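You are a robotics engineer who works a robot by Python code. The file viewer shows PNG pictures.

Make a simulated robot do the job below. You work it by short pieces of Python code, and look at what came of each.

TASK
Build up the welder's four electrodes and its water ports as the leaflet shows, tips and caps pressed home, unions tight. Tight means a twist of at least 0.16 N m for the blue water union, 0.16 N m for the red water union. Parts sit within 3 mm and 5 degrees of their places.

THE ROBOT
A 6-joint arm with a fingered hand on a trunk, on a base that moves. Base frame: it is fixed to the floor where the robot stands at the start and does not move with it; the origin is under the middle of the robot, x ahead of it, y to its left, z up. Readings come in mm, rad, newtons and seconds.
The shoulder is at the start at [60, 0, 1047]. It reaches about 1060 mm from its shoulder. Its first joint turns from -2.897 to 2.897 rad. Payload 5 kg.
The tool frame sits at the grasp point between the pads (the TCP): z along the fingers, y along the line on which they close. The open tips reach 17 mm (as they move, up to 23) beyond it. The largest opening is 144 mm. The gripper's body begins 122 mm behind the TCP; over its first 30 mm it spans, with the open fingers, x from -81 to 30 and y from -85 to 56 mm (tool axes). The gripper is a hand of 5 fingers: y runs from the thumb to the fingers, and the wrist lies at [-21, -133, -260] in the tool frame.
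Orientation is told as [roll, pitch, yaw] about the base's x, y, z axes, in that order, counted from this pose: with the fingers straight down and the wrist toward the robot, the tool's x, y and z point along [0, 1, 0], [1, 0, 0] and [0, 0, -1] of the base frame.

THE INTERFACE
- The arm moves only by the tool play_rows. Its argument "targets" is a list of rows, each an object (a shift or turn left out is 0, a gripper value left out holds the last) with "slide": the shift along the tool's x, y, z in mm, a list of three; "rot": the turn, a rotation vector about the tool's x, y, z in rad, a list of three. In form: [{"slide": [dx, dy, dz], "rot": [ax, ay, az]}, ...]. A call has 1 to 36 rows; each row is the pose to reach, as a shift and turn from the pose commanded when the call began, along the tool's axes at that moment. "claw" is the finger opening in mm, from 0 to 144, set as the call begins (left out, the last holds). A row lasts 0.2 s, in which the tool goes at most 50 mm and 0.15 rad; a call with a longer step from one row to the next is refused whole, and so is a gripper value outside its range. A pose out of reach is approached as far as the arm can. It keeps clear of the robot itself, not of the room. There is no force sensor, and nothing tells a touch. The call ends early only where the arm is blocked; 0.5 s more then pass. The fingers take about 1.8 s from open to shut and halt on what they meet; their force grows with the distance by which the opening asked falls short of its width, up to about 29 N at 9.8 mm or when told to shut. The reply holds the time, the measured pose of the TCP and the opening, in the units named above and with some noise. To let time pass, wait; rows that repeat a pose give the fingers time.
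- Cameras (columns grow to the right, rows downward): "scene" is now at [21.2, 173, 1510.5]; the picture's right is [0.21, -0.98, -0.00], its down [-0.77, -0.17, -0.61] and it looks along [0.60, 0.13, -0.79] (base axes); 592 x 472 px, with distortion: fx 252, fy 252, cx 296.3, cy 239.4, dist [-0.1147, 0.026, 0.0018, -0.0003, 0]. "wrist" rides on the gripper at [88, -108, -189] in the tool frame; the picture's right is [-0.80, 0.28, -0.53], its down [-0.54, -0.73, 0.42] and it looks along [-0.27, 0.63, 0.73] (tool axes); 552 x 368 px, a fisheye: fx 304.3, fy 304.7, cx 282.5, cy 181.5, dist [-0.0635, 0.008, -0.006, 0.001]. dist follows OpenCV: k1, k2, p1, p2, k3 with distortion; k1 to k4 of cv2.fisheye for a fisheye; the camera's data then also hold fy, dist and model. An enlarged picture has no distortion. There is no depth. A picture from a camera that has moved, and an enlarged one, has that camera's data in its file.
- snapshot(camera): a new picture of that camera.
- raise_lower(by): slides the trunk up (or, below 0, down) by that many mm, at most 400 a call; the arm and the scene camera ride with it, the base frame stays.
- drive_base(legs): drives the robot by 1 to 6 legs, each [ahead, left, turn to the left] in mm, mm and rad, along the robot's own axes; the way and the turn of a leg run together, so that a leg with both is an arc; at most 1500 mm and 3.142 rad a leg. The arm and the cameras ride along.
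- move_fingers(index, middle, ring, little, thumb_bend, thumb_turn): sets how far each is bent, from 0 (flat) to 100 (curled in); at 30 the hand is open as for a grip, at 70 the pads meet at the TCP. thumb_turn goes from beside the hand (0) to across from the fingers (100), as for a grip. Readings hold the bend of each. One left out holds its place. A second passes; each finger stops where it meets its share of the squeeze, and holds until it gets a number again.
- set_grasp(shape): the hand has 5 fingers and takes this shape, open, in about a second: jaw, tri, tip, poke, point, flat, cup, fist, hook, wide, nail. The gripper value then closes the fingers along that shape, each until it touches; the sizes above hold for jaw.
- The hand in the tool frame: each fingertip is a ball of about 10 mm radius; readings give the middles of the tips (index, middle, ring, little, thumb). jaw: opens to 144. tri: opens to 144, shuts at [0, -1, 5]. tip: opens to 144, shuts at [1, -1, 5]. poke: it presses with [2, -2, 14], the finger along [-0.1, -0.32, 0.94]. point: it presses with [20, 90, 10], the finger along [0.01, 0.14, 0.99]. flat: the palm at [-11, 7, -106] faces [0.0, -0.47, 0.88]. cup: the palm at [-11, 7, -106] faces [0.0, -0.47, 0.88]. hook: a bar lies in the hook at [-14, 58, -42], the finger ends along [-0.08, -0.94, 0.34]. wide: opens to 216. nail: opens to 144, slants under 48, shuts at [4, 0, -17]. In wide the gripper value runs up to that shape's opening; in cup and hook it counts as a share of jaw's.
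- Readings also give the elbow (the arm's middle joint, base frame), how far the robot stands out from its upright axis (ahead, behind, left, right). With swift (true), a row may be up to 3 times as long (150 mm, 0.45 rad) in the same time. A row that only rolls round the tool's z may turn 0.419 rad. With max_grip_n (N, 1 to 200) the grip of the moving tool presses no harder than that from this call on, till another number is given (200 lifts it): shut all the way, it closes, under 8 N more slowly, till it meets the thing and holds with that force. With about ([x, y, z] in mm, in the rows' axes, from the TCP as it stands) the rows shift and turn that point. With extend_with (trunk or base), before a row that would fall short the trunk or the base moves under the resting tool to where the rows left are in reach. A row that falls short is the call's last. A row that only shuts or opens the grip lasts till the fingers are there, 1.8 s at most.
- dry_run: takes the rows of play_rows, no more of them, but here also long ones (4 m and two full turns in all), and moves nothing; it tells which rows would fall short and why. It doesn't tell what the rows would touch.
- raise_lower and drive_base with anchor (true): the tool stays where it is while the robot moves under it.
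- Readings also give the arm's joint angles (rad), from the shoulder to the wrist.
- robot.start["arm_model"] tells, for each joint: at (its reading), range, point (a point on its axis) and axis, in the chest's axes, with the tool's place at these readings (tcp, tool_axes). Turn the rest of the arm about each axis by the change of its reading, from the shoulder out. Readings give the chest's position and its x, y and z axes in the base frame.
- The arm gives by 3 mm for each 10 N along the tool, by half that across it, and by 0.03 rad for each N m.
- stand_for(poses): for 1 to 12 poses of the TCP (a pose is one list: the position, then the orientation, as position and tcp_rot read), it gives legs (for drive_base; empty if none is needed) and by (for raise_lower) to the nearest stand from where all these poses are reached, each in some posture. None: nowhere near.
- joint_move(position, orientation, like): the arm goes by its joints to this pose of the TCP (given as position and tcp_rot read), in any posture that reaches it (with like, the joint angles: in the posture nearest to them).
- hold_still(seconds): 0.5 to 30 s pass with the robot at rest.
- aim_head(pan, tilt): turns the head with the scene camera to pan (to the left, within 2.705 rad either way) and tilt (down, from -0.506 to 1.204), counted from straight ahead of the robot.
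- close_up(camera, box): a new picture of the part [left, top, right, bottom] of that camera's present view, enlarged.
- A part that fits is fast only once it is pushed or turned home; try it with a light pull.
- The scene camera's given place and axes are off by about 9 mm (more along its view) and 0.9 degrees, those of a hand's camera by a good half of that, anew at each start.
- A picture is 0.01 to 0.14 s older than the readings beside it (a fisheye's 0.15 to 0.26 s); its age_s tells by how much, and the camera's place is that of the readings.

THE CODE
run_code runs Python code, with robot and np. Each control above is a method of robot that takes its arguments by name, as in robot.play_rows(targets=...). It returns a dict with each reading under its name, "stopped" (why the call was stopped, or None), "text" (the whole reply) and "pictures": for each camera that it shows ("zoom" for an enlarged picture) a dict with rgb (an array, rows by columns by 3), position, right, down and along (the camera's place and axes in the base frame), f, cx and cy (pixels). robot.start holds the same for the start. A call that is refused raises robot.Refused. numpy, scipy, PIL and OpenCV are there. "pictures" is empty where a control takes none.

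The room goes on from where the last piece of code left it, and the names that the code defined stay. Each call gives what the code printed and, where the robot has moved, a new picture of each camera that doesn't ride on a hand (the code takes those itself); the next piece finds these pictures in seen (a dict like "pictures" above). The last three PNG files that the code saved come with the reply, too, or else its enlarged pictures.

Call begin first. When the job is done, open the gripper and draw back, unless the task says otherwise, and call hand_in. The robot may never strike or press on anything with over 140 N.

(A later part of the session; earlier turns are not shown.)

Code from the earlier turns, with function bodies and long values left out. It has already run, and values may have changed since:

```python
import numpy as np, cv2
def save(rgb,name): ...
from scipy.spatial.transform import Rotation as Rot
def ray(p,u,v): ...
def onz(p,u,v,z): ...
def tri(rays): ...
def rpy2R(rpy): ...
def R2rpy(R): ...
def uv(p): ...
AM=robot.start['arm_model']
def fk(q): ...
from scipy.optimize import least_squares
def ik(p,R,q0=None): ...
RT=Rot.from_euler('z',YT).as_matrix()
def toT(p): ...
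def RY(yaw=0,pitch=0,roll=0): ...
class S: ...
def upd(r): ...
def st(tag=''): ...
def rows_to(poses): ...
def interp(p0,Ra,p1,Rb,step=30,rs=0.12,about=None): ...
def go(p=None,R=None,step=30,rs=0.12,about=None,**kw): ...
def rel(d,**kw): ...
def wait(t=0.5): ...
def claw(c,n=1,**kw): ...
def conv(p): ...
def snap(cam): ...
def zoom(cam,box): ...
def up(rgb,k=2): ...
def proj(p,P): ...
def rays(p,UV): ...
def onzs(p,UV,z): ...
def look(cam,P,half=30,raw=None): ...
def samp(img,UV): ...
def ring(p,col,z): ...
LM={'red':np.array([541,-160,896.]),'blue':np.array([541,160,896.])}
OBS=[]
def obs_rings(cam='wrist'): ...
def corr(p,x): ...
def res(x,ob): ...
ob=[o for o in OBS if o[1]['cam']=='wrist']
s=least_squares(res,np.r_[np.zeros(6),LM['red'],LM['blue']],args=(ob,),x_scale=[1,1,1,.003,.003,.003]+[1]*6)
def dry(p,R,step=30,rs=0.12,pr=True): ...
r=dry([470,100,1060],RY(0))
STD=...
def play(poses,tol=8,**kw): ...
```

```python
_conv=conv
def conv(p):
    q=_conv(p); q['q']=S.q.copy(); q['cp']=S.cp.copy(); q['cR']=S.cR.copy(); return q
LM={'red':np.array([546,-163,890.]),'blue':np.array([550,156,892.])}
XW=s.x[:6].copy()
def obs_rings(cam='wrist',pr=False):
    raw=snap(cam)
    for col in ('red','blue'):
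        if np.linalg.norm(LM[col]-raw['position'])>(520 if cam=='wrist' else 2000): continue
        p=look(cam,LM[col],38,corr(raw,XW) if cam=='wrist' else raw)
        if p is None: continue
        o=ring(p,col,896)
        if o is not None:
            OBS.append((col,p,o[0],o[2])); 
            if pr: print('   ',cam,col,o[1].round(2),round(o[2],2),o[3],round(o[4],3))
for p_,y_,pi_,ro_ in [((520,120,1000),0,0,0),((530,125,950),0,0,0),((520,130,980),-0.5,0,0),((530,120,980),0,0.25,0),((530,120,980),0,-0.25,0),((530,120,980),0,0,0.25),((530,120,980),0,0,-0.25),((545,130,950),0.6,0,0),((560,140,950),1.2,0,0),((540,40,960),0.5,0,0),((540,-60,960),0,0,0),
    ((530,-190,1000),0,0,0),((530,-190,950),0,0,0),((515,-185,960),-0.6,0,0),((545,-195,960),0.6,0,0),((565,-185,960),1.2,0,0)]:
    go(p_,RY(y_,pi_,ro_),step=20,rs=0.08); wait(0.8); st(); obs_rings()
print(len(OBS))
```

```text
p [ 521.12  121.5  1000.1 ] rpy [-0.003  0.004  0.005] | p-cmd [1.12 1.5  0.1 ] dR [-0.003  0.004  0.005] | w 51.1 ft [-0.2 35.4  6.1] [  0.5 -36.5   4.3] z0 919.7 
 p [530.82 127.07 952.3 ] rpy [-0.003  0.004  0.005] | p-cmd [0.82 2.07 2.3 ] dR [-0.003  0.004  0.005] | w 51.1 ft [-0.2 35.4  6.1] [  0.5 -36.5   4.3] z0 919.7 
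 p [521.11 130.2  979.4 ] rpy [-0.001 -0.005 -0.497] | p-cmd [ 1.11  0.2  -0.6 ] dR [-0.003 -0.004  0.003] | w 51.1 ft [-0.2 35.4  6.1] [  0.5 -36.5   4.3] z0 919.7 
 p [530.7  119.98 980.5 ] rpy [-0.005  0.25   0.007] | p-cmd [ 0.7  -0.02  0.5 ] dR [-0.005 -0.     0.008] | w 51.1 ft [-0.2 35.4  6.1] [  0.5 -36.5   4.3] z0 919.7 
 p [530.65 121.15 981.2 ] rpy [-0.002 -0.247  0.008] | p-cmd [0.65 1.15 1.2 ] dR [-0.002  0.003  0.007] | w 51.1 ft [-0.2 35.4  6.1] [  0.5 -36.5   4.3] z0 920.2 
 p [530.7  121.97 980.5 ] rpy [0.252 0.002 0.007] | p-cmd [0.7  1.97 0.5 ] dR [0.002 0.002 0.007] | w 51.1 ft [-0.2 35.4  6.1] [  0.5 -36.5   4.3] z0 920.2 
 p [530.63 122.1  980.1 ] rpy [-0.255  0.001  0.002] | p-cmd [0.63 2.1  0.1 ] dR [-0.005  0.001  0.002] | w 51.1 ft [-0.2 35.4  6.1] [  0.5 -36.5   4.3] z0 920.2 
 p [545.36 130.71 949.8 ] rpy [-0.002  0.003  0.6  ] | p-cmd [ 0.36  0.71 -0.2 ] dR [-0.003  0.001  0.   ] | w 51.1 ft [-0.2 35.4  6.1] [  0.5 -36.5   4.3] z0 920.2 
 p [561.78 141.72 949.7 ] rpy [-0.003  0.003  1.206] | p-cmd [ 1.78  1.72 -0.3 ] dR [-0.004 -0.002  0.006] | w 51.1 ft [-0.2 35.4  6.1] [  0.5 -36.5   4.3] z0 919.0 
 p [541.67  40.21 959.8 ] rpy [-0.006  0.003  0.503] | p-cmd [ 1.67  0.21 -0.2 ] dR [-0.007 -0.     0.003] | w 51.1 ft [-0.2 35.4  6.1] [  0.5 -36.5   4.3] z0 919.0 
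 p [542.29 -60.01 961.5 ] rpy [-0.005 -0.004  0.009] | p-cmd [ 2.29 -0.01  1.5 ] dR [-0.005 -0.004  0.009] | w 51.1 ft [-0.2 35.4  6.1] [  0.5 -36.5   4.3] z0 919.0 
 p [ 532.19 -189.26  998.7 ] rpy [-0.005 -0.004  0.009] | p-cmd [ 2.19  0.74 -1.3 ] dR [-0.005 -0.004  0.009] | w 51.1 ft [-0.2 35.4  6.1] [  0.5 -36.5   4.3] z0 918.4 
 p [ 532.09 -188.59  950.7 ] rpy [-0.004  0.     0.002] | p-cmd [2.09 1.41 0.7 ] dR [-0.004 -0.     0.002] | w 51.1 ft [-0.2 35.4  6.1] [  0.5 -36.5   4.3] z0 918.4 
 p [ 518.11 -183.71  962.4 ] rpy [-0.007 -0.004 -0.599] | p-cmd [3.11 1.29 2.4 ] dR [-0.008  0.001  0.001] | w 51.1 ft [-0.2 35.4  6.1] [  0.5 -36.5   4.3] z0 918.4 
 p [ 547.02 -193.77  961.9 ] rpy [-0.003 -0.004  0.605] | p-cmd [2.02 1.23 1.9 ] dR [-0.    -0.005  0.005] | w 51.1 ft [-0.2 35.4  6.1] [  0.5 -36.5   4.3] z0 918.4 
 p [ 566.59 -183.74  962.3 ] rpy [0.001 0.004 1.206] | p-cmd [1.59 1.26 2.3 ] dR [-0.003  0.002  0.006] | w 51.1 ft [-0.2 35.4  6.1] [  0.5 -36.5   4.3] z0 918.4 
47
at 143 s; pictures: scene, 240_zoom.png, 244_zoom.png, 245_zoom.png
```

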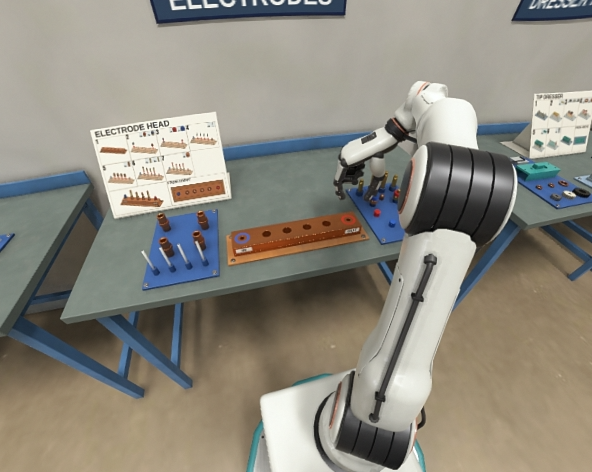

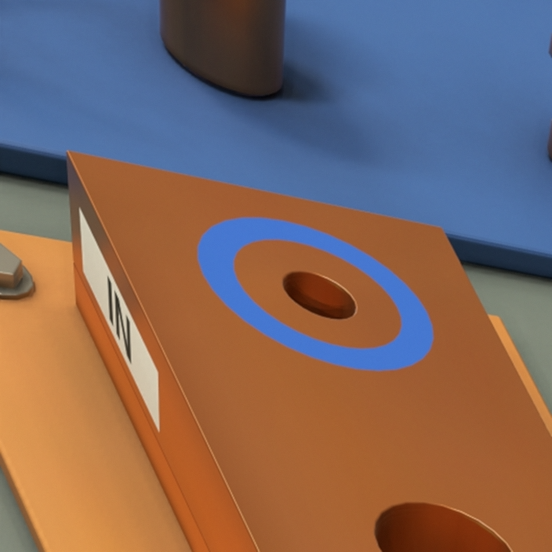

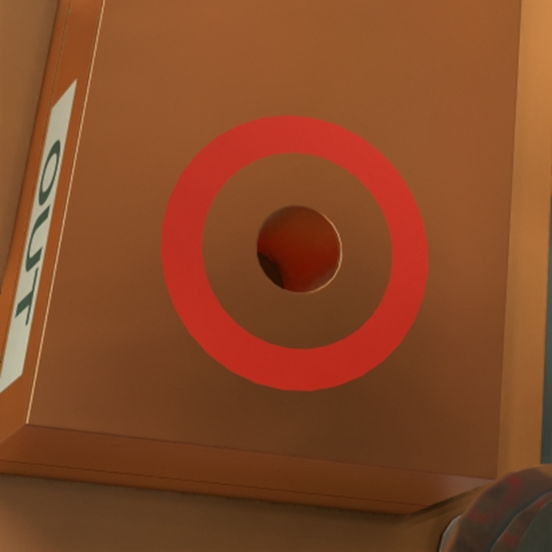

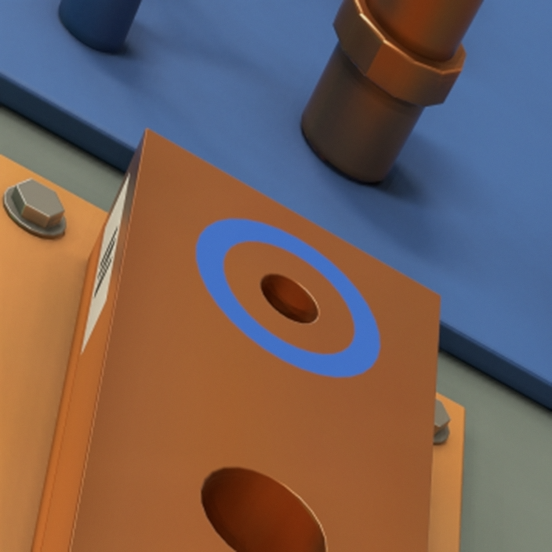

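```python
def axes_at(q):
    T=np.eye(4); out=[]
    for i in range(7):
        a=np.array(AM['axis'][i]); p=np.array(AM['point'][i])
        if np.linalg.norm(a)<.5: continue
        a=a/np.linalg.norm(a); out.append((T[:3,:3]@a,T[:3,:3]@p+T[:3,3]))
        Rr=Rot.from_rotvec(a*(q[i]-AM['at'][i])).as_matrix(); Ti=np.eye(4);Ti[:3,:3]=Rr;Ti[:3,3]=p-Rr@p; T=T@Ti
    return out
def prep(p):
    C=RT.T@p['cax'].T; c0=toT(p['chest'])
    if 'q' not in p:
        pp=C.T@(p['tp']-c0); p['q']=ik(pp,C.T@p['tR'],[-np.arctan2(pp[1],pp[0]),0,0,1.7,0,1.1,-R2rpy(p['tR'])[2]])[0]
    p['ax']=[(C@a,C@pt+c0) for a,pt in axes_at(p['q'])]
for o in OBS:
    if o[1]['cam']=='wrist': prep(o[1])
def corrj(p,x,dq):
    q=corr(p,x); w=np.zeros(3); t=np.zeros(3)
    for (a,pt),d in zip(p['ax'],dq): w+=a*d; t+=np.cross(a*d,q['position']-pt)
    dR=Rot.from_rotvec(w).as_matrix(); q['position']=q['position']+t
    for k in ('right','down','along'): q[k]=dR@q[k]
    return q
def res2(x,ob,sj,full=False):
    out=[]
    for col,p,c,r0 in ob:
        q=corrj(p,x,x[13:19]); L=x[6:9] if col=='red' else x[9:12]
        dist=np.linalg.norm(L-q['position'])
        d0=np.linalg.norm(onzs(p,c,896)[0]-p['position'])
        out+=list((proj(q,L)[0]-c)*dist/p['f'])+[(dist-d0*x[12]/r0)*0.4]
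    if full: return np.array(out).reshape(-1,3)
    return np.r_[out,x[13:19]/sj*0.4]
ob=[o for o in OBS if o[1]['cam']=='wrist']
for sj in (1e-6,0.005):
    s=least_squares(res2,np.r_[XW,LM['red'],LM['blue'],18,np.zeros(6)],args=(ob,sj),x_scale=[1,1,1,.003,.003,.003]+[1]*6+[.1]+[sj]*6,loss='soft_l1',f_scale=0.5)
    print(s.x[:3],s.x[3:6]*1000,s.x[6:13],s.x[13:]*1000); e=res2(s.x,ob,sj,True); print(e.std(0)); print(e.T.round(1))
save(up(snap('wrist')['rgb']),'a.png')
```

```text
[-6.012  4.944  7.372] [-17.622  -1.24   -0.208] [ 545.664 -163.555  890.466  552.295  156.398  890.467   17.929] [-0. -0. -0. -0. -0.  0.]
[0.753 0.666 0.244]
[[-1.8  0.6  1.5  0.6 -1.3 -0.3 -0.9  1.2  0.7  0.9 -0.   0.6 -1.5 -1.4 -0.7 -0.3 -0.1  0.2  0.  -0.   0.2 -0.4 -0.3  1.1 -0.5 -0.  -0.5  0.3  0.6
   1.  -0.   0.1  0.3  0.6  1.1 -1.  -0.   0.4 -1.4 -0.6 -0.3  0.3  0.  -0.3 -0. ]
 [ 1.3  0.3  0.1  0.3 -1.4 -0.5  0.2 -0.1 -0.7 -1.6  1.2 -1.3 -0.3 -0.6 -0.1  0.4  0.1  0.2 -0.5 -0.6 -0.5  1.   0.2 -0.1 -0.   0.2  0.5 -0.1  0.
  -0.1 -0.3  0.2  0.5  0.4 -0.4  0.7 -0.1 -0.8 -2.1  0.1  0.4 -0.5  0.7  0.   0.5]
 [ 0.1 -0.  -0.3  0.  -0.1 -0.1 -0.1  0.6  0.   0.3  0.1 -0.  -0.4 -0.5  0.1 -0.2  0.1 -0.1 -0.3 -0.3  0.6  0.2  0.3  0.   0.3 -0.1  0.1 -0.2  0.5
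   0.1 -0.1  0.2 -0.3 -0.3 -0.1 -0.3  0.1  0.1 -0.1  0.3  0.2 -0.  -0.2  0.1 -0.1]]
[-6.182  4.851  6.96 ] [-17.292  -0.672  -0.015] [ 546.576 -164.255  891.669  553.462  156.377  891.752   17.972] [ 0.073 -0.159 -3.226 -0.421  0.754  0.518]
[0.751 0.644 0.225]
[[-1.5  0.5  1.5  0.8 -1.1 -0.4 -0.9  1.2  0.6  1.  -0.2  0.4 -1.6 -1.5 -0.8 -0.5 -0.   0.4 -0.1 -0.2  0.1 -0.4 -0.2  0.9 -0.3  0.  -0.4  0.2  0.9
   1.   0.   0.2  0.2  1.   1.1 -1.1 -0.   0.2 -1.4 -0.6 -0.1  0.1 -0.  -0.3  0.1]
 [ 1.2  0.3 -0.2  0.4 -1.2 -0.2  0.2 -0.1 -0.6 -1.7  1.4 -1.3 -0.2 -0.5  0.1  0.5  0.1  0.2 -0.5 -0.4 -0.4  0.8 -0.   0.  -0.1  0.3  0.4  0.1 -0.1
  -0.1 -0.3  0.1  0.5  0.3 -0.2  0.8 -0.1 -0.7 -1.8  0.1  0.3 -0.4  0.9  0.1  0.6]
 [ 0.  -0.  -0.4 -0.  -0.2  0.1 -0.1  0.6  0.1  0.3  0.1 -0.  -0.4 -0.4  0.1 -0.2  0.  -0.2 -0.3 -0.2  0.5  0.2  0.2  0.1  0.3  0.   0.1 -0.1  0.4
   0.1 -0.1  0.1 -0.2 -0.3 -0.  -0.3  0.   0.1 -0.1  0.3  0.1  0.1 -0.1  0.1 -0.2]]
at 143 s; pictures: a.png
```

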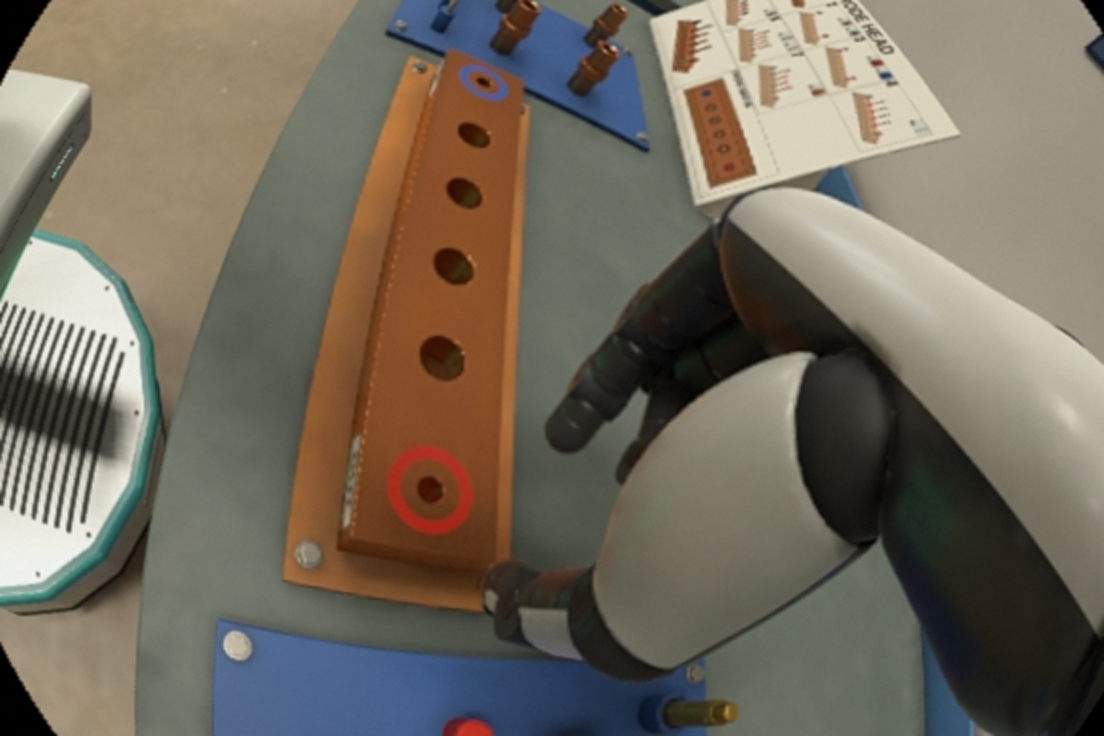

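```python
s=least_squares(res2,np.r_[XW,LM['red'],LM['blue'],18,np.zeros(6)],args=(ob,1e-6),x_scale=[1,1,1,.003,.003,.003]+[1]*6+[.1]+[1e-6]*6,loss='soft_l1',f_scale=0.5)
XW=s.x[:6].copy(); LM={'red':s.x[6:9].copy(),'blue':s.x[9:12].copy()}; ZB=890.5
def wsnap(): return corr(snap('wrist'),XW)
def wlook(P,half=30,raw=None):
    p=look('wrist',P,half,raw or wsnap()); return None if p is None else corr(p,XW)
go([535,-180,945],RY(0.3),step=20,rs=0.08); wait(0.8)
def ringerr():
    p=wlook(LM['red'],38); o=ring(p,'red',ZB); d=onzs(p,o[0],ZB)[0]-p['position']; return LM['red']-(p['position']+d*17.93/o[2])
log=[]
for d in [(0,0,0)]+[(0.5,0,0)]*4+[(-0.5,0,0)]*5+[(0,0.5,0)]*4+[(0,-0.5,0)]*5+[(0,0,-1)]*4+[(0,0,1)]*4:
    rel(d); wait(0.5); e=ringerr(); print(d,'cmd',S.cp.round(1),'read-cmd',(S.p-S.cp).round(2),'vis-cmd',(S.p+e-S.cp).round(2),Rot.from_matrix(S.R@S.cR.T).as_rotvec().round(3),S.q, S.r['chest position'])
```

```text
(0, 0, 0) cmd [ 535. -180.  945.] read-cmd [1.72 1.59 2.8 ] vis-cmd [2.46 0.95 1.13] [-0.004 -0.001  0.001] [ 0.595 -0.045  0.     1.876  0.3    1.129 -1.468] [46.8, 82.0, 918.4]
(0.5, 0, 0) cmd [ 535.5 -180.   945. ] read-cmd [1.18 0.76 1.  ] vis-cmd [ 2.04  0.12 -0.86] [-0.004 -0.001  0.001] [ 0.595 -0.047  0.     1.878  0.302  1.127 -1.468] [46.8, 82.0, 918.4]
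(0.5, 0, 0) cmd [ 536. -180.  945.] read-cmd [1.08 2.73 1.7 ] vis-cmd [ 2.9   1.79 -0.28] [-0.004 -0.001  0.001] [ 0.593 -0.047  0.     1.876  0.3    1.127 -1.464] [46.8, 82.0, 918.4]
(0.5, 0, 0) cmd [ 536.5 -180.   945. ] read-cmd [0.49 2.76 1.7 ] vis-cmd [ 2.27  1.8  -0.28] [-0.004 -0.001  0.001] [ 0.593 -0.047  0.     1.876  0.3    1.127 -1.464] [46.8, 82.0, 918.4]
(0.5, 0, 0) cmd [ 537. -180.  945.] read-cmd [0.72 2.43 2.2 ] vis-cmd [2.47 1.37 0.45] [-0.004 -0.001  0.001] [ 0.592 -0.045  0.     1.874  0.3    1.127 -1.464] [46.8, 82.0, 918.4]
(-0.5, 0, 0) cmd [ 536.5 -180.   945. ] read-cmd [1.19 2.33 2.3 ] vis-cmd [2.9  1.28 0.56] [-0.004 -0.001  0.001] [ 0.592 -0.045  0.     1.874  0.3    1.127 -1.464] [46.8, 82.0, 918.4]
(-0.5, 0, 0) cmd [ 536. -180.  945.] read-cmd [2.14 1.77 1.8 ] vis-cmd [3.26 1.37 1.97] [-0.004 -0.001  0.001] [ 0.595 -0.045  0.     1.876  0.3    1.127 -1.468] [46.8, 82.0, 918.4]
(-0.5, 0, 0) cmd [ 535.5 -180.   945. ] read-cmd [2.67 1.87 1.8 ] vis-cmd [3.77 1.38 1.91] [-0.004 -0.001  0.001] [ 0.595 -0.045  0.     1.876  0.3    1.127 -1.468] [46.8, 82.0, 918.4]
(-0.5, 0, 0) cmd [ 535. -180.  945.] read-cmd [1.05 0.44 3.1 ] vis-cmd [ 0.81 -0.65  1.62] [-0.004 -0.001  0.001] [ 0.597 -0.049  0.     1.878  0.3    1.129 -1.47 ] [46.8, 82.0, 918.4]
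(-0.5, 0, 0) cmd [ 534.5 -180.   945. ] read-cmd [1.52 0.34 3.  ] vis-cmd [ 1.33 -0.67  1.48] [-0.004 -0.001  0.001] [ 0.597 -0.047  0.     1.878  0.3    1.129 -1.47 ] [46.8, 82.0, 918.4]
(0, 0.5, 0) cmd [ 534.5 -179.5  945. ] read-cmd [0.78 0.49 0.8 ] vis-cmd [ 0.69 -0.47 -1.11] [-0.004 -0.001  0.001] [ 0.597 -0.049  0.     1.881  0.302  1.127 -1.471] [46.8, 82.0, 918.4]
(0, 0.5, 0) cmd [ 534.5 -179.   945. ] read-cmd [0.3  0.14 1.3 ] vis-cmd [ 1.58 -0.28 -0.37] [-0.004 -0.001  0.001] [ 0.597 -0.051  0.     1.881  0.302  1.129 -1.471] [46.8, 82.0, 918.4]
(0, 0.5, 0) cmd [ 534.5 -178.5  945. ] read-cmd [-0.33  1.3   2.6 ] vis-cmd [1.02 1.68 2.95] [-0.004 -0.001  0.001] [ 0.595 -0.051  0.     1.881  0.3    1.127 -1.468] [46.8, 82.0, 918.4]
(0, 0.5, 0) cmd [ 534.5 -178.   945. ] read-cmd [1.  0.7 3. ] vis-cmd [2.05 1.11 2.89] [-0.004 -0.001  0.001] [ 0.595 -0.051  0.     1.881  0.302  1.127 -1.468] [46.8, 82.0, 918.4]
(0, -0.5, 0) cmd [ 534.5 -178.5  945. ] read-cmd [1.  1.2 2.9] vis-cmd [2.08 1.7  2.79] [-0.004 -0.001  0.001] [ 0.595 -0.051  0.     1.881  0.302  1.127 -1.468] [46.8, 82.0, 918.4]
(0, -0.5, 0) cmd [ 534.5 -179.   945. ] read-cmd [1.  1.7 2.9] vis-cmd [2.07 2.2  2.79] [-0.004 -0.001  0.001] [ 0.595 -0.051  0.     1.881  0.302  1.127 -1.468] [46.8, 82.0, 918.4]
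(0, -0.5, 0) cmd [ 534.5 -179.5  945. ] read-cmd [1.99 0.32 3.  ] vis-cmd [3.17 0.48 1.87] [-0.004 -0.001  0.001] [ 0.597 -0.049  0.     1.878  0.3    1.129 -1.47 ] [46.8, 82.0, 918.4]
(0, -0.5, 0) cmd [ 534.5 -180.   945. ] read-cmd [1.99 0.82 3.  ] vis-cmd [3.08 0.93 2.22] [-0.004 -0.001  0.001] [ 0.597 -0.049  0.     1.88   0.3    1.129 -1.47 ] [46.8, 82.0, 918.4]
(0, -0.5, 0) cmd [ 534.5 -180.5  945. ] read-cmd [1.32 1.22 3.3 ] vis-cmd [3.02 1.76 3.61] [-0.004 -0.001  0.001] [ 0.599 -0.047  0.     1.876  0.3    1.133 -1.471] [46.8, 82.0, 918.4]
(0, 0, -1) cmd [ 534.5 -180.5  944. ] read-cmd [1.59 0.4  2.2 ] vis-cmd [3.23 0.2  1.63] [-0.004 -0.001  0.001] [ 0.599 -0.047  0.     1.88   0.302  1.127 -1.473] [46.8, 82.0, 918.4]
(0, 0, -1) cmd [ 534.5 -180.5  943. ] read-cmd [3.   1.22 0.9 ] vis-cmd [ 3.76  0.89 -0.16] [-0.004 -0.001  0.001] [ 0.597 -0.044  0.     1.881  0.305  1.122 -1.473] [46.8, 82.0, 918.4]
(0, 0, -1) cmd [ 534.5 -180.5  942. ] read-cmd [3.   1.22 1.9 ] vis-cmd [3.83 0.85 0.84] [-0.004 -0.001  0.001] [ 0.597 -0.044  0.     1.881  0.305  1.122 -1.473] [46.8, 82.0, 918.4]
(0, 0, -1) cmd [ 534.5 -180.5  941. ] read-cmd [1.83 1.48 1.2 ] vis-cmd [2.76 1.13 1.05] [-0.004 -0.001  0.001] [ 0.597 -0.044  0.     1.885  0.309  1.119 -1.475] [46.8, 82.0, 918.4]
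(0, 0, 1) cmd [ 534.5 -180.5  942. ] read-cmd [2.81 1.28 1.2 ] vis-cmd [3.31 0.58 0.46] [-0.004 -0.001  0.001] [ 0.597 -0.044  0.     1.883  0.307  1.121 -1.473] [46.8, 82.0, 918.4]
(0, 0, 1) cmd [ 534.5 -180.5  943. ] read-cmd [2.08 1.61 1.  ] vis-cmd [1.69 1.59 0.82] [-0.004 -0.001  0.001] [ 0.597 -0.045  0.     1.881  0.305  1.122 -1.473] [46.8, 82.0, 918.4]
(0, 0, 1) cmd [ 534.5 -180.5  944. ] read-cmd [1.55 1.25 1.4 ] vis-cmd [3.54 1.45 0.95] [-0.004 -0.001  0.001] [ 0.597 -0.045  0.     1.88   0.304  1.126 -1.471] [46.8, 82.0, 918.4]
(0, 0, 1) cmd [ 534.5 -180.5  945. ] read-cmd [3.56 1.67 1.2 ] vis-cmd [4.07 2.17 1.48] [-0.004 -0.001  0.001] [ 0.597 -0.044  0.     1.876  0.302  1.127 -1.471] [46.8, 82.0, 918.4]
at 173 s; pictures: scene, 349_zoom.png, 353_zoom.png, 357_zoom.png
```

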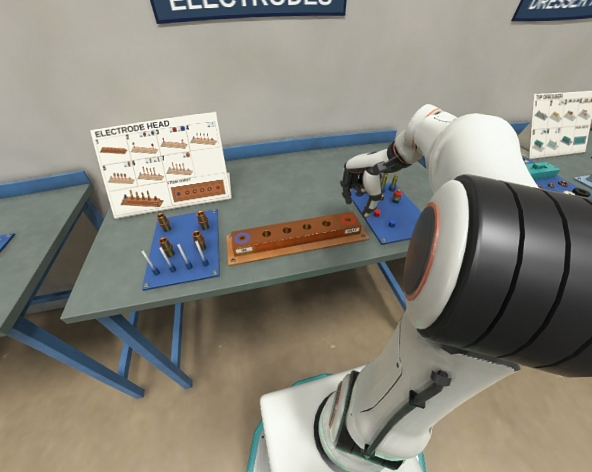

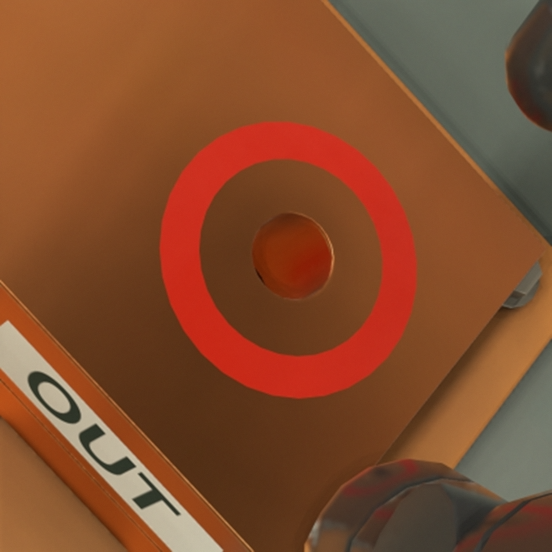

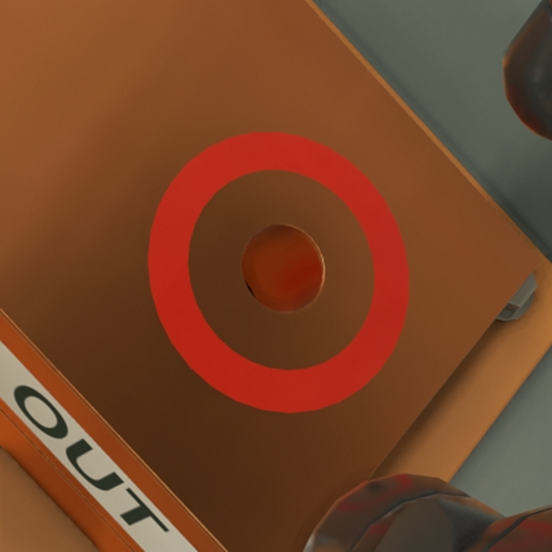

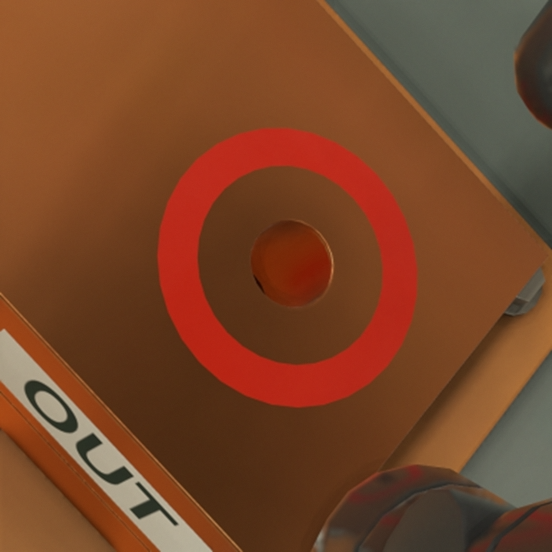

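```python
go([535,-200,1030],RY(0.3),step=20)
VIEWS={}
def survey(name,poses,P,half):
    for p_,y_,pi_,ro_ in poses:
        go(p_,RY(y_,pi_,ro_),step=20,rs=0.08); wait(0.8); raw=wsnap()
        for Pk in P:
            q=wlook(Pk,half,raw)
            if q is not None: VIEWS.setdefault(name,[]).append(q)
survey('R',[((600,-400,1010),0,0,0)],[(650,-310,885)],75)
survey('R',[((700,-340,1020),0.9,0,0)],[(650,-310,885)],75)
survey('R',[((560,-370,1020),-0.7,0,0)],[(650,-310,885)],75)
for q,n in zip(VIEWS['R'],'abc'): save(up(q['rgb']),n+'.png'); print(q['position'],q['f'])
```

```text
EXTRA {'out of reach, approached as far as the arm can': 'row 8 (row 8: the arm is stretched; short by 3.0 mm and 0.017 rad)'}
SHORT? p [ 668.06 -358.32 1017.9 ] rpy [-0.003  0.     0.579] | p-cmd [-31.94 -18.32  -2.1 ] dR [-0.002 -0.002 -0.321] | w 51.1 ft [-0.2 35.4  6.1] [  0.5 -36.5   4.3] z0 917.5 
t: 180.7
position: [793.0, -62.7, 1017.9]
tcp_rot: [-0.003, 0.0, 0.881]
width: 51.1
shape: tip
bend: [56.0, 93.0, 95.0, 96.0, 56.0, 100.0]
fingertips: [[-0.2, 35.4, 6.1], [-13.1, -6.1, -66.3], [-34.9, -9.9, -78.9], [-51.7, -12.2, -87.9], [0.5, -36.5, 4.3]]
joint angles: [0.728, 1.009, 0.0, 0.136, -0.138, 2.187, -1.878]
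elbow: [395.5, -30.7, 1075.8]
out of reach, approached as far as the arm can: row 8 (row 8: the arm is stretched; short by 3.0 mm and 0.017 rad)
joints allow a turn about the tool's z of: [0.0, 0.0]
trunk travel left (down, up): [-328.0, 262.0]
robot x, y, heading: [48.6, 80.7, 0.305]
stands out: [743.0, 319.0, 319.0, 512.0]
chest position: [47.2, 82.1, 917.5]
chest axes: [[0.954, 0.2999, -0.0014], [-0.2999, 0.954, 0.001], [0.0016, -0.0005, 1.0]]
head pan, tilt: [-0.25, 0.799]
Traceback (most recent call last):
  File "code17", line 11, in <module>
    survey('R',[((700,-340,1020),0.9,0,0)],[(650,-310,885)],75)
    ~~~~~~^^^^^^^^^^^^^^^^^^^^^^^^^^^^^^^^^^^^^^^^^^^^^^^^^^^^^
  File "code17", line 6, in survey
    go(p_,RY(y_,pi_,ro_),step=20,rs=0.08); wait(0.8); raw=wsnap()
    ~~^^^^^^^^^^^^^^^^^^^^^^^^^^^^^^^^^^^
  File "code9", line 34, in go
    return play(interp(S.cp,S.cR,p,R,step,rs,about),**kw)
  File "code13", line 14, in play
    raise RuntimeError('move ended off target')
RuntimeError: move ended off target
at 181 s; pictures: scene, 363_zoom.png
```

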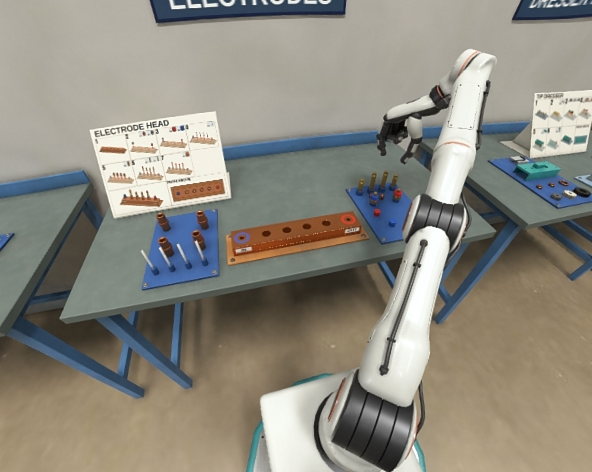

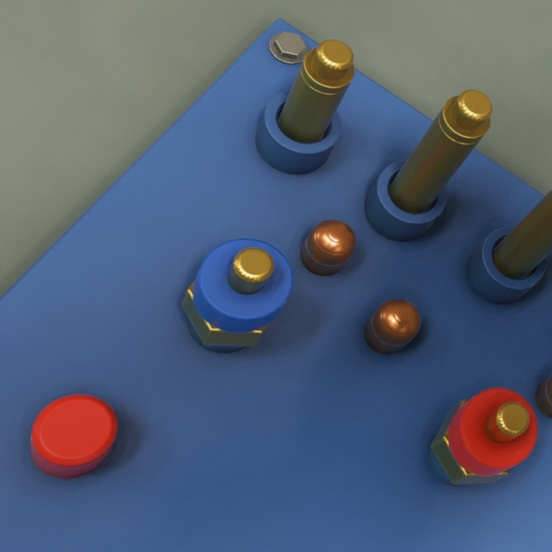

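```python
def resync(): S.cp,S.cR=S.p.copy(),S.R.copy()
go([600,-330,1020],RY(0.2),step=20,rs=0.08,tol=20); wait(); st(); resync()
survey('R',[((620,-290,1000),0.9,0,0)],[(640,-310,885)],85)
survey('R',[((560,-370,1020),-0.7,0,0)],[(640,-310,885)],85)
survey('R',[((520,-330,980),0,-0.3,0)],[(640,-310,885)],85)
st()
for q,n in zip(VIEWS['R'][1:],'abc'): save(up(q['rgb']),n+'.png'); print(q['position'],q['f'])
```

```text
p [ 598.7  -331.16 1020.1 ] rpy [0.001 0.    0.207] | p-cmd [-1.3  -1.16  0.1 ] dR [0.001 0.    0.007] | w 51.1 ft [-0.2 35.4  6.1] [  0.5 -36.5   4.3] z0 917.9 
 p [ 519.77 -328.98  979.2 ] rpy [-0.    -0.302 -0.006] | p-cmd [-0.23  1.02 -0.8 ] dR [-0.    -0.002 -0.006] | w 51.1 ft [-0.2 35.4  6.1] [  0.5 -36.5   4.3] z0 917.9 
[ 494.691 -318.222 1184.082] 807.1
[ 534.737 -240.239 1203.28 ] 739.4
[ 367.931 -246.734 1122.432] 1062.7
at 195 s; pictures: scene, a.png, b.png, c.png
```

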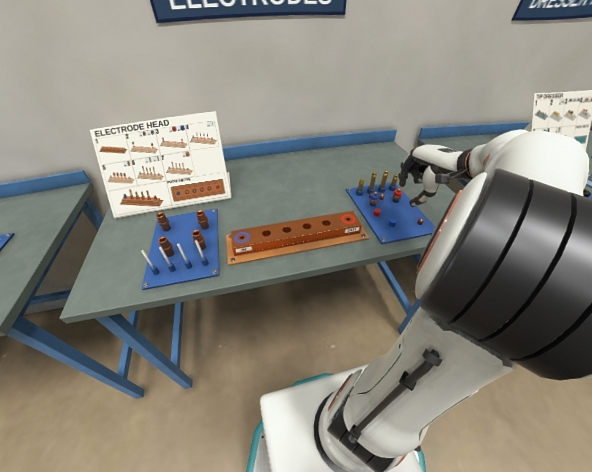

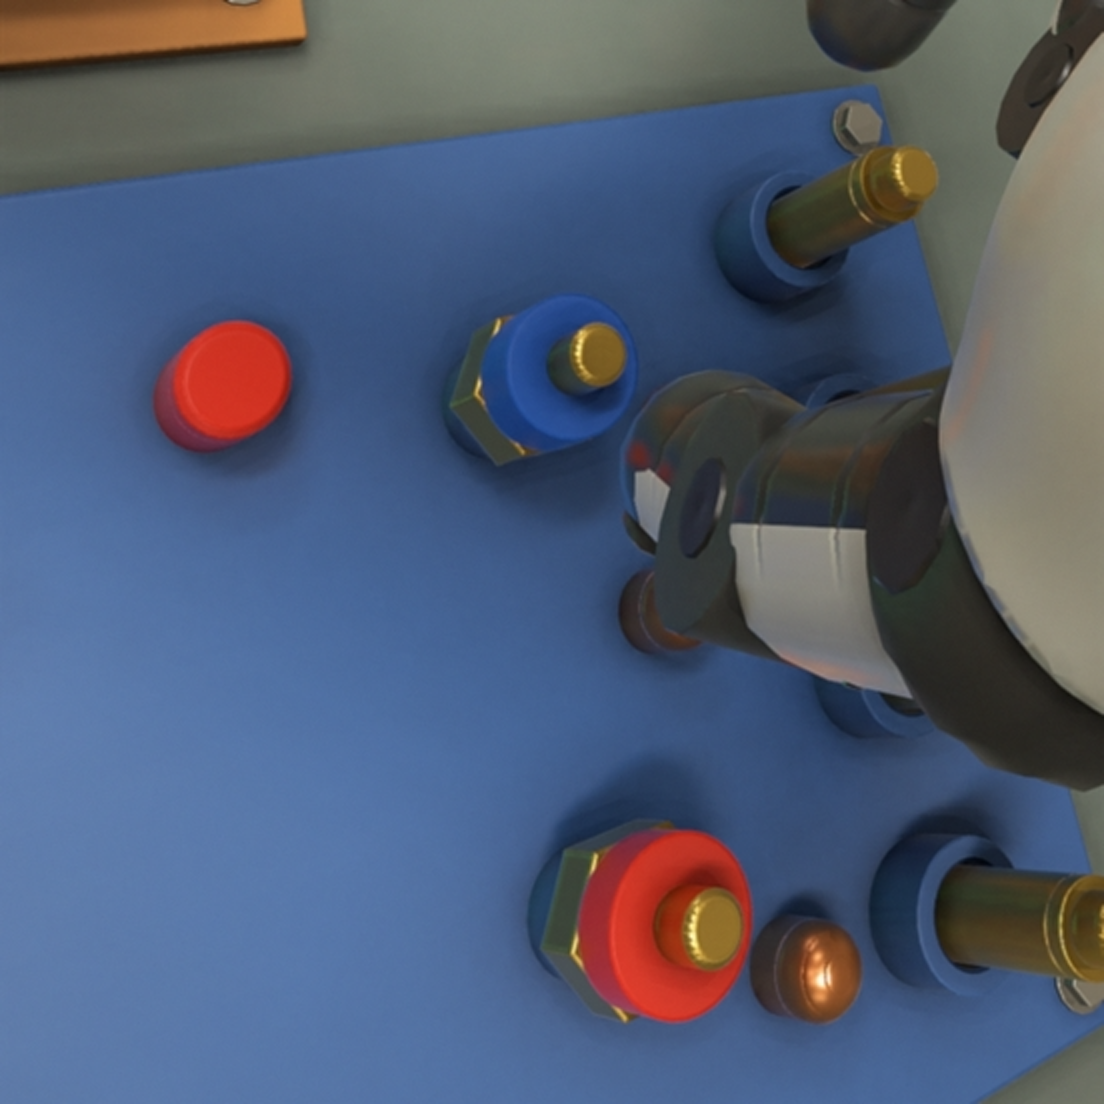

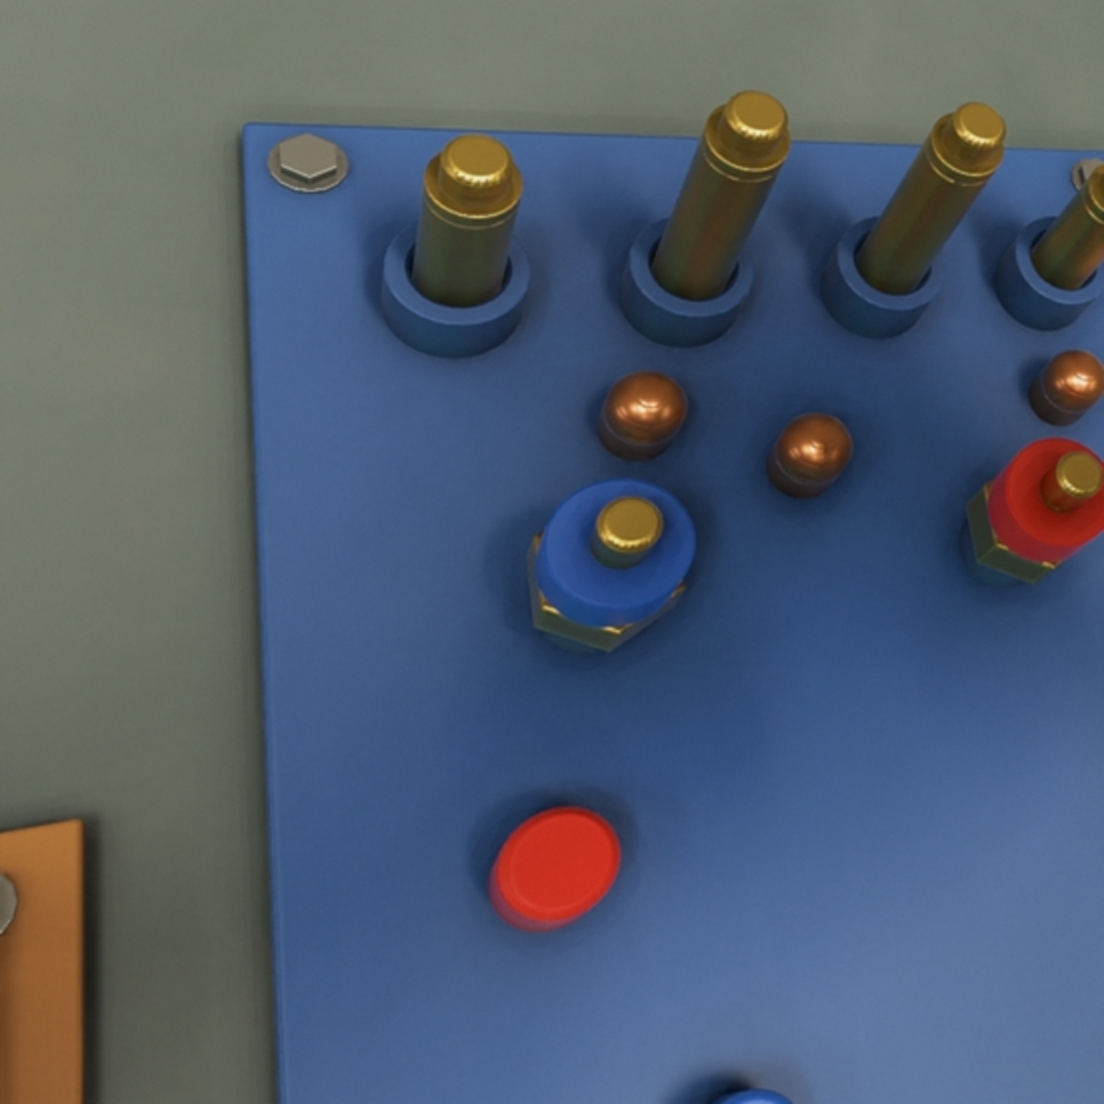

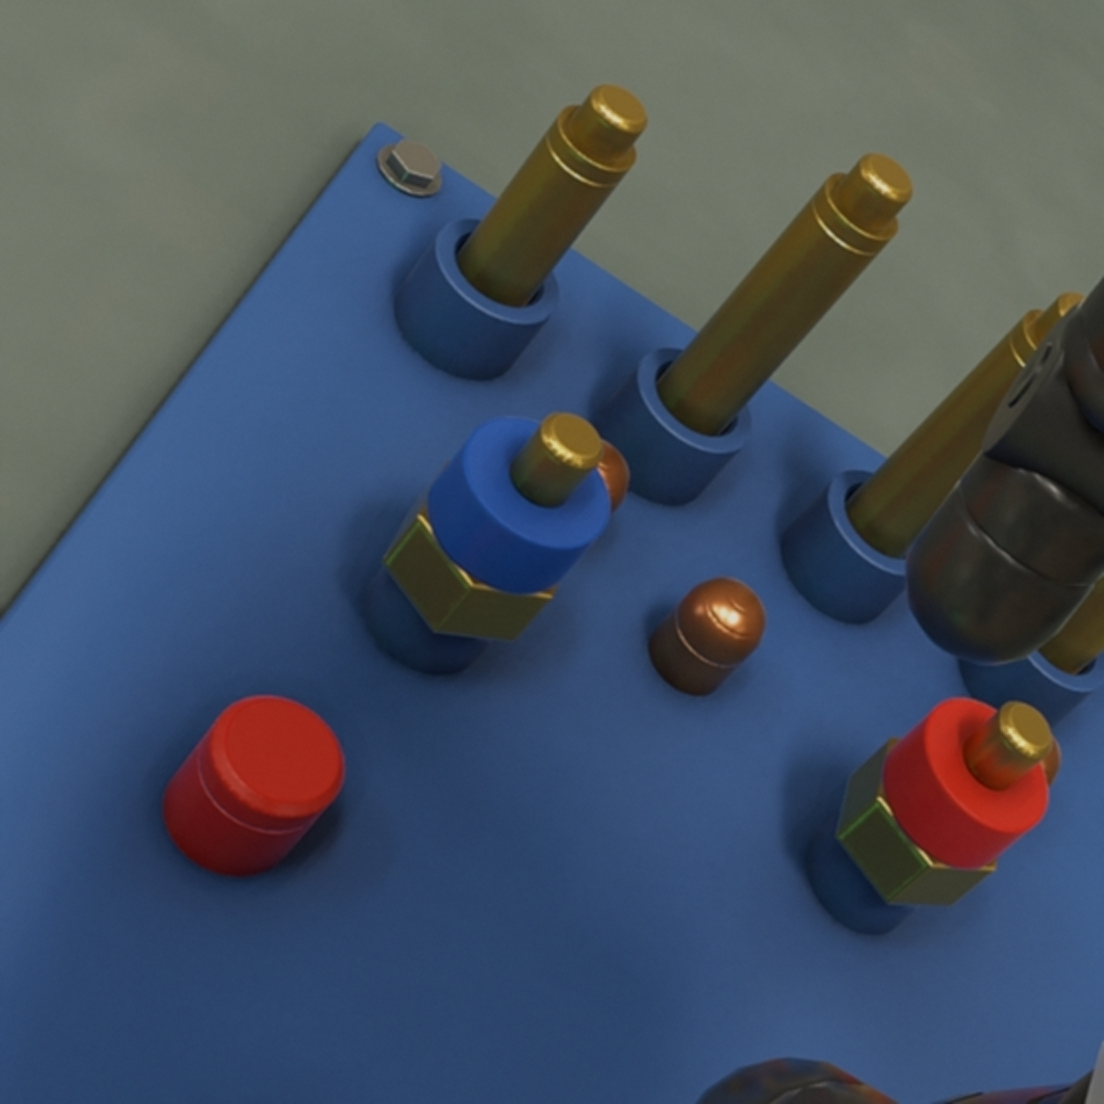

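```python
VR=VIEWS['R']
def T2(vs,pts,k=2):
    return tri([ray(v,(p[0]+.5)/k-.5,(p[1]+.5)/k-.5) for v,p in zip(vs,pts) if p is not None])
PT={}
for nm,pts in dict(ub=[(508,532),(598,354),(630,522),(572,438)],ur=[(1022,838),(715,928),(1079,473),(1026,729)],s1=[(670,112),(912,174),(477,157),(617,108)],s2=[(948,210),None,(757,114),(886,177)],cr=[(154,856),(237,378),(562,862),(283,749)],bolt=[(578,88),(862,125),(308,154),(414,160)]).items():
    P,e=T2(VR,pts); PT[nm]=P; print(nm,P,np.round(e,2))
def upright(p,xy,z0,z1,hw=20,k=10,grid=True,lab=True):
    c=np.array([xy[0],xy[1],0.]); d=c-p['position']; d[2]=0; d/=np.linalg.norm(d); e=np.array([d[1],-d[0],0])
    ss=np.arange(-hw*k,hw*k+1)/k; zs=z1-np.arange(int((z1-z0)*k)+1)/k
    P=c+ss[None,:,None]*e+zs[:,None,None]*np.array([0,0,1.])
    m=proj(p,P.reshape(-1,3)).reshape(len(zs),len(ss),2).astype(np.float32)
    im=cv2.remap(np.ascontiguousarray(p['rgb']),m[...,0],m[...,1],cv2.INTER_CUBIC)
    if grid:
        for s_ in range(-int(hw)//5*5,int(hw)+1,5):
            for z_ in range(int(np.ceil(z0/5))*5,int(z1)+1,5):
                cv2.circle(im,(int(round((s_+hw)*k)),int(round((z1-z_)*k))),1,(255,255,0) if s_ else (0,255,255),-1)
        if lab:
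            for z_ in range(int(np.ceil(z0/10))*10,int(z1)+1,10): cv2.putText(im,str(z_),(0,int((z1-z_)*k)+4),0,0.4,(255,255,255),1)
    return im
def hcat(ims):
    H=max(i.shape[0] for i in ims); return np.hstack([np.pad(i,((0,H-i.shape[0]),(0,4),(0,0))) for i in ims])
def vcat(ims):
    W=max(i.shape[1] for i in ims); return np.vstack([np.pad(i,((0,4),(0,W-i.shape[1]),(0,0))) for i in ims])
def topv(p,xy,z,hw=20,k=10,grid=True):
    ss=np.arange(-hw*k,hw*k+1)/k
    P=np.array([xy[0],xy[1],z])+ss[None,:,None]*np.array([0,-1.,0])+ss[:,None,None]*np.array([-1.,0,0])
    m=proj(p,P.reshape(-1,3)).reshape(len(ss),len(ss),2).astype(np.float32)
    im=cv2.remap(np.ascontiguousarray(p['rgb']),m[...,0],m[...,1],cv2.INTER_CUBIC)
    if grid:
        for a in range(-(int(hw)//5)*5,int(hw)+1,5):
            for b in range(-(int(hw)//5)*5,int(hw)+1,5): cv2.circle(im,(int(round((a+hw)*k)),int(round((b+hw)*k))),1,(255,255,0) if a or b else (0,255,255),-1)
    return im
v=VR[3]
save(hcat([upright(v,PT[n],835,945,20,8) for n in ('ub','cr','s1','s2')]),'a.png')
for n in ('ub','cr','s1','s2'):
    d=v['position']-PT[n]; print(n,'tan elev',d[2]/np.hypot(d[0],d[1]))
save(vcat([hcat([topv(VR[i],PT[n],PT[n][2]-22,20,8) for i in range(4)]) for n in ('ub','ur')]),'b.png')
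```

```text
ub [ 628.339 -295.396  908.685] [1.09 1.   0.83 0.77]
ur [ 626.56  -385.491  908.79 ] [1.04 0.98 1.06 0.54]
s1 [ 699.268 -276.655  920.257] [1.13 0.78 0.85 0.71]
s2 [ 697.72  -321.837  940.813] [0.63 0.83 0.56]
cr [ 575.535 -282.06   876.237] [0.6  1.25 1.14 0.88]
bolt [ 733.636 -253.303  862.184] [0.66 0.9  1.02 0.73]
ub tan elev 0.8068487947606334
cr tan elev 1.1690769101785934
s1 tan elev 0.6077065539306947
s2 tan elev 0.5369636527925307
at 195 s; pictures: a.png, b.png
```

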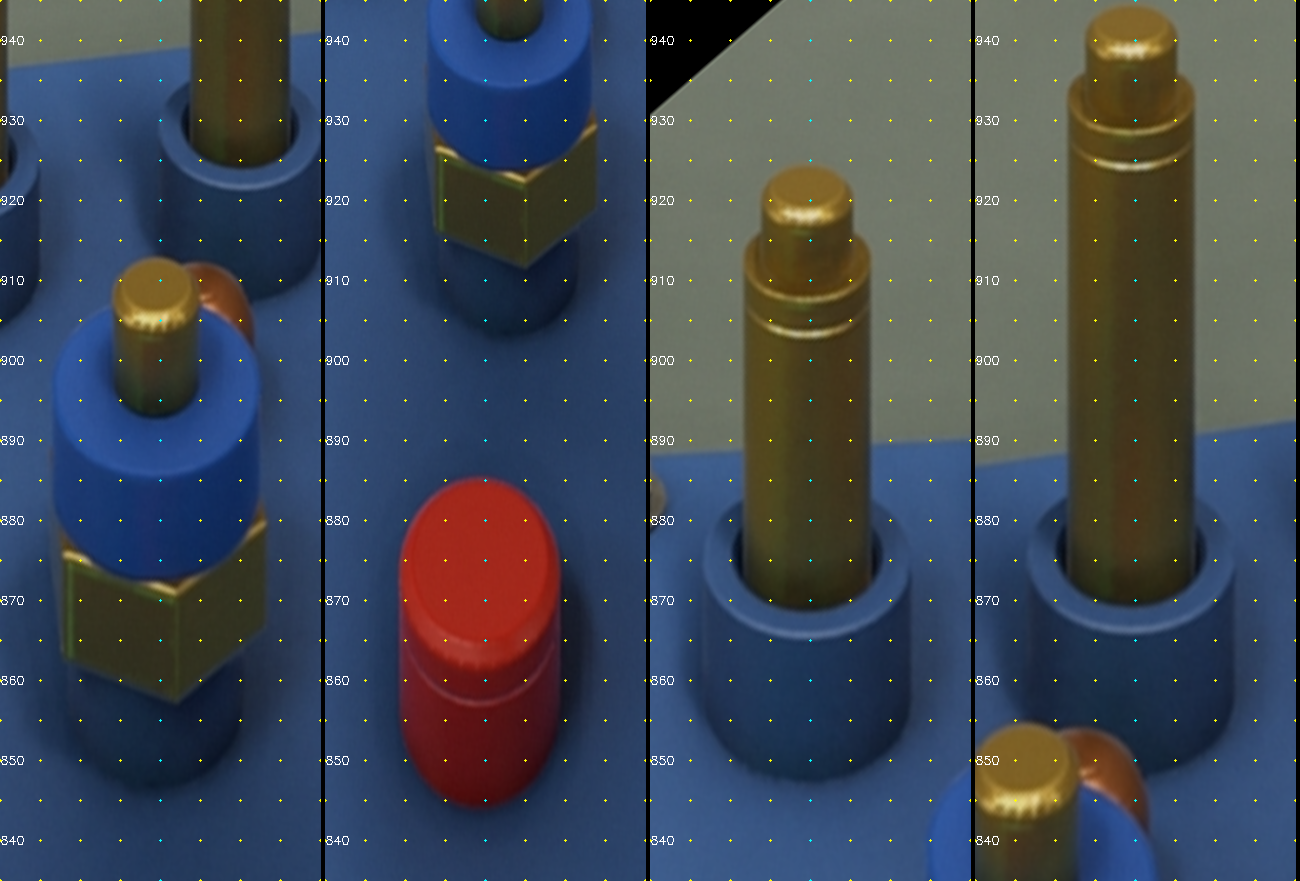

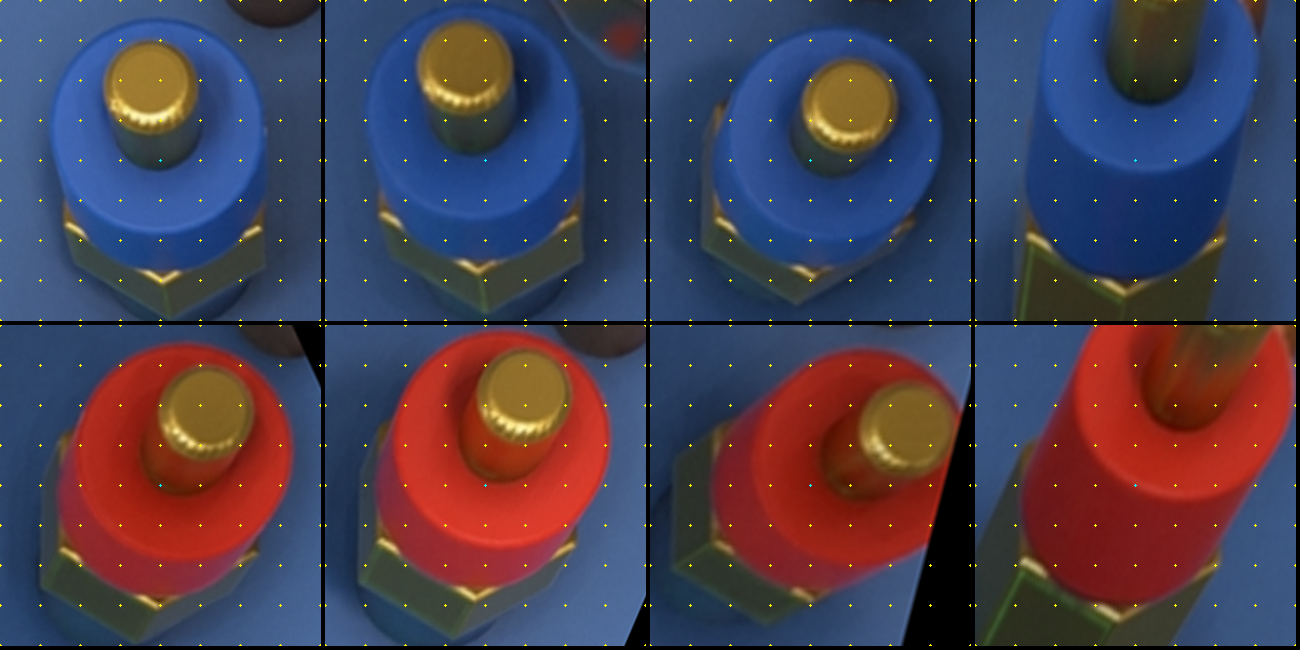

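```python
go([540,-250,1030],RY(0),step=20,rs=0.08)
go([560,0,1030],RY(0.4),step=25,rs=0.08); 
U0=(LM['red']+LM['blue'])/2; EB=(LM['blue']-LM['red'])/np.linalg.norm(LM['blue']-LM['red']); print(U0,EB)
go([585,5,960],RY(-0.3),step=20,rs=0.08); wait(0.8)
hv=[wlook(U0+EB*90,25),wlook(U0+EB*30,25),wlook(U0+EB*-30,25)]
save(hcat([q['rgb'] for q in hv]),'c.png')
go([580,100,1040],RY(0.5),step=20,rs=0.08)
survey('L',[((560,260,1040),0.5,0,0)],[(560,340,890)],120)
print(S.q,S.r['elbow'])
survey('L',[((640,330,1040),1.2,0,0)],[(560,340,890)],120)
print(S.q,S.r['elbow']); st()
for q,n in zip(VIEWS['L'],'ab'): save(up(q['rgb']),n+'.png'); print(q['position'],q['f'])
```

```text
[548.979  -3.579 890.466] [0.021 1.    0.   ]
[-0.419 -0.049  0.     1.648 -0.227  1.052 -0.382] [121.4, 116.9, 1273.2]
[-0.337  0.424  0.     1.058  0.077  1.475 -1.349] [249.5, 206.9, 1224.6]
 p [ 643.19  330.45 1038.4 ] rpy [ 0.    -0.001  1.198] | p-cmd [ 3.19  0.45 -1.6 ] dR [ 0.001 -0.    -0.002] | w 51.1 ft [-0.2 35.4  6.1] [  0.5 -36.5   4.3] z0 918.7 
[ 433.055  285.441 1220.831] 553.4
[ 531.406  264.633 1219.633] 363.0
at 212 s; pictures: scene, c.png, a.png, b.png
```

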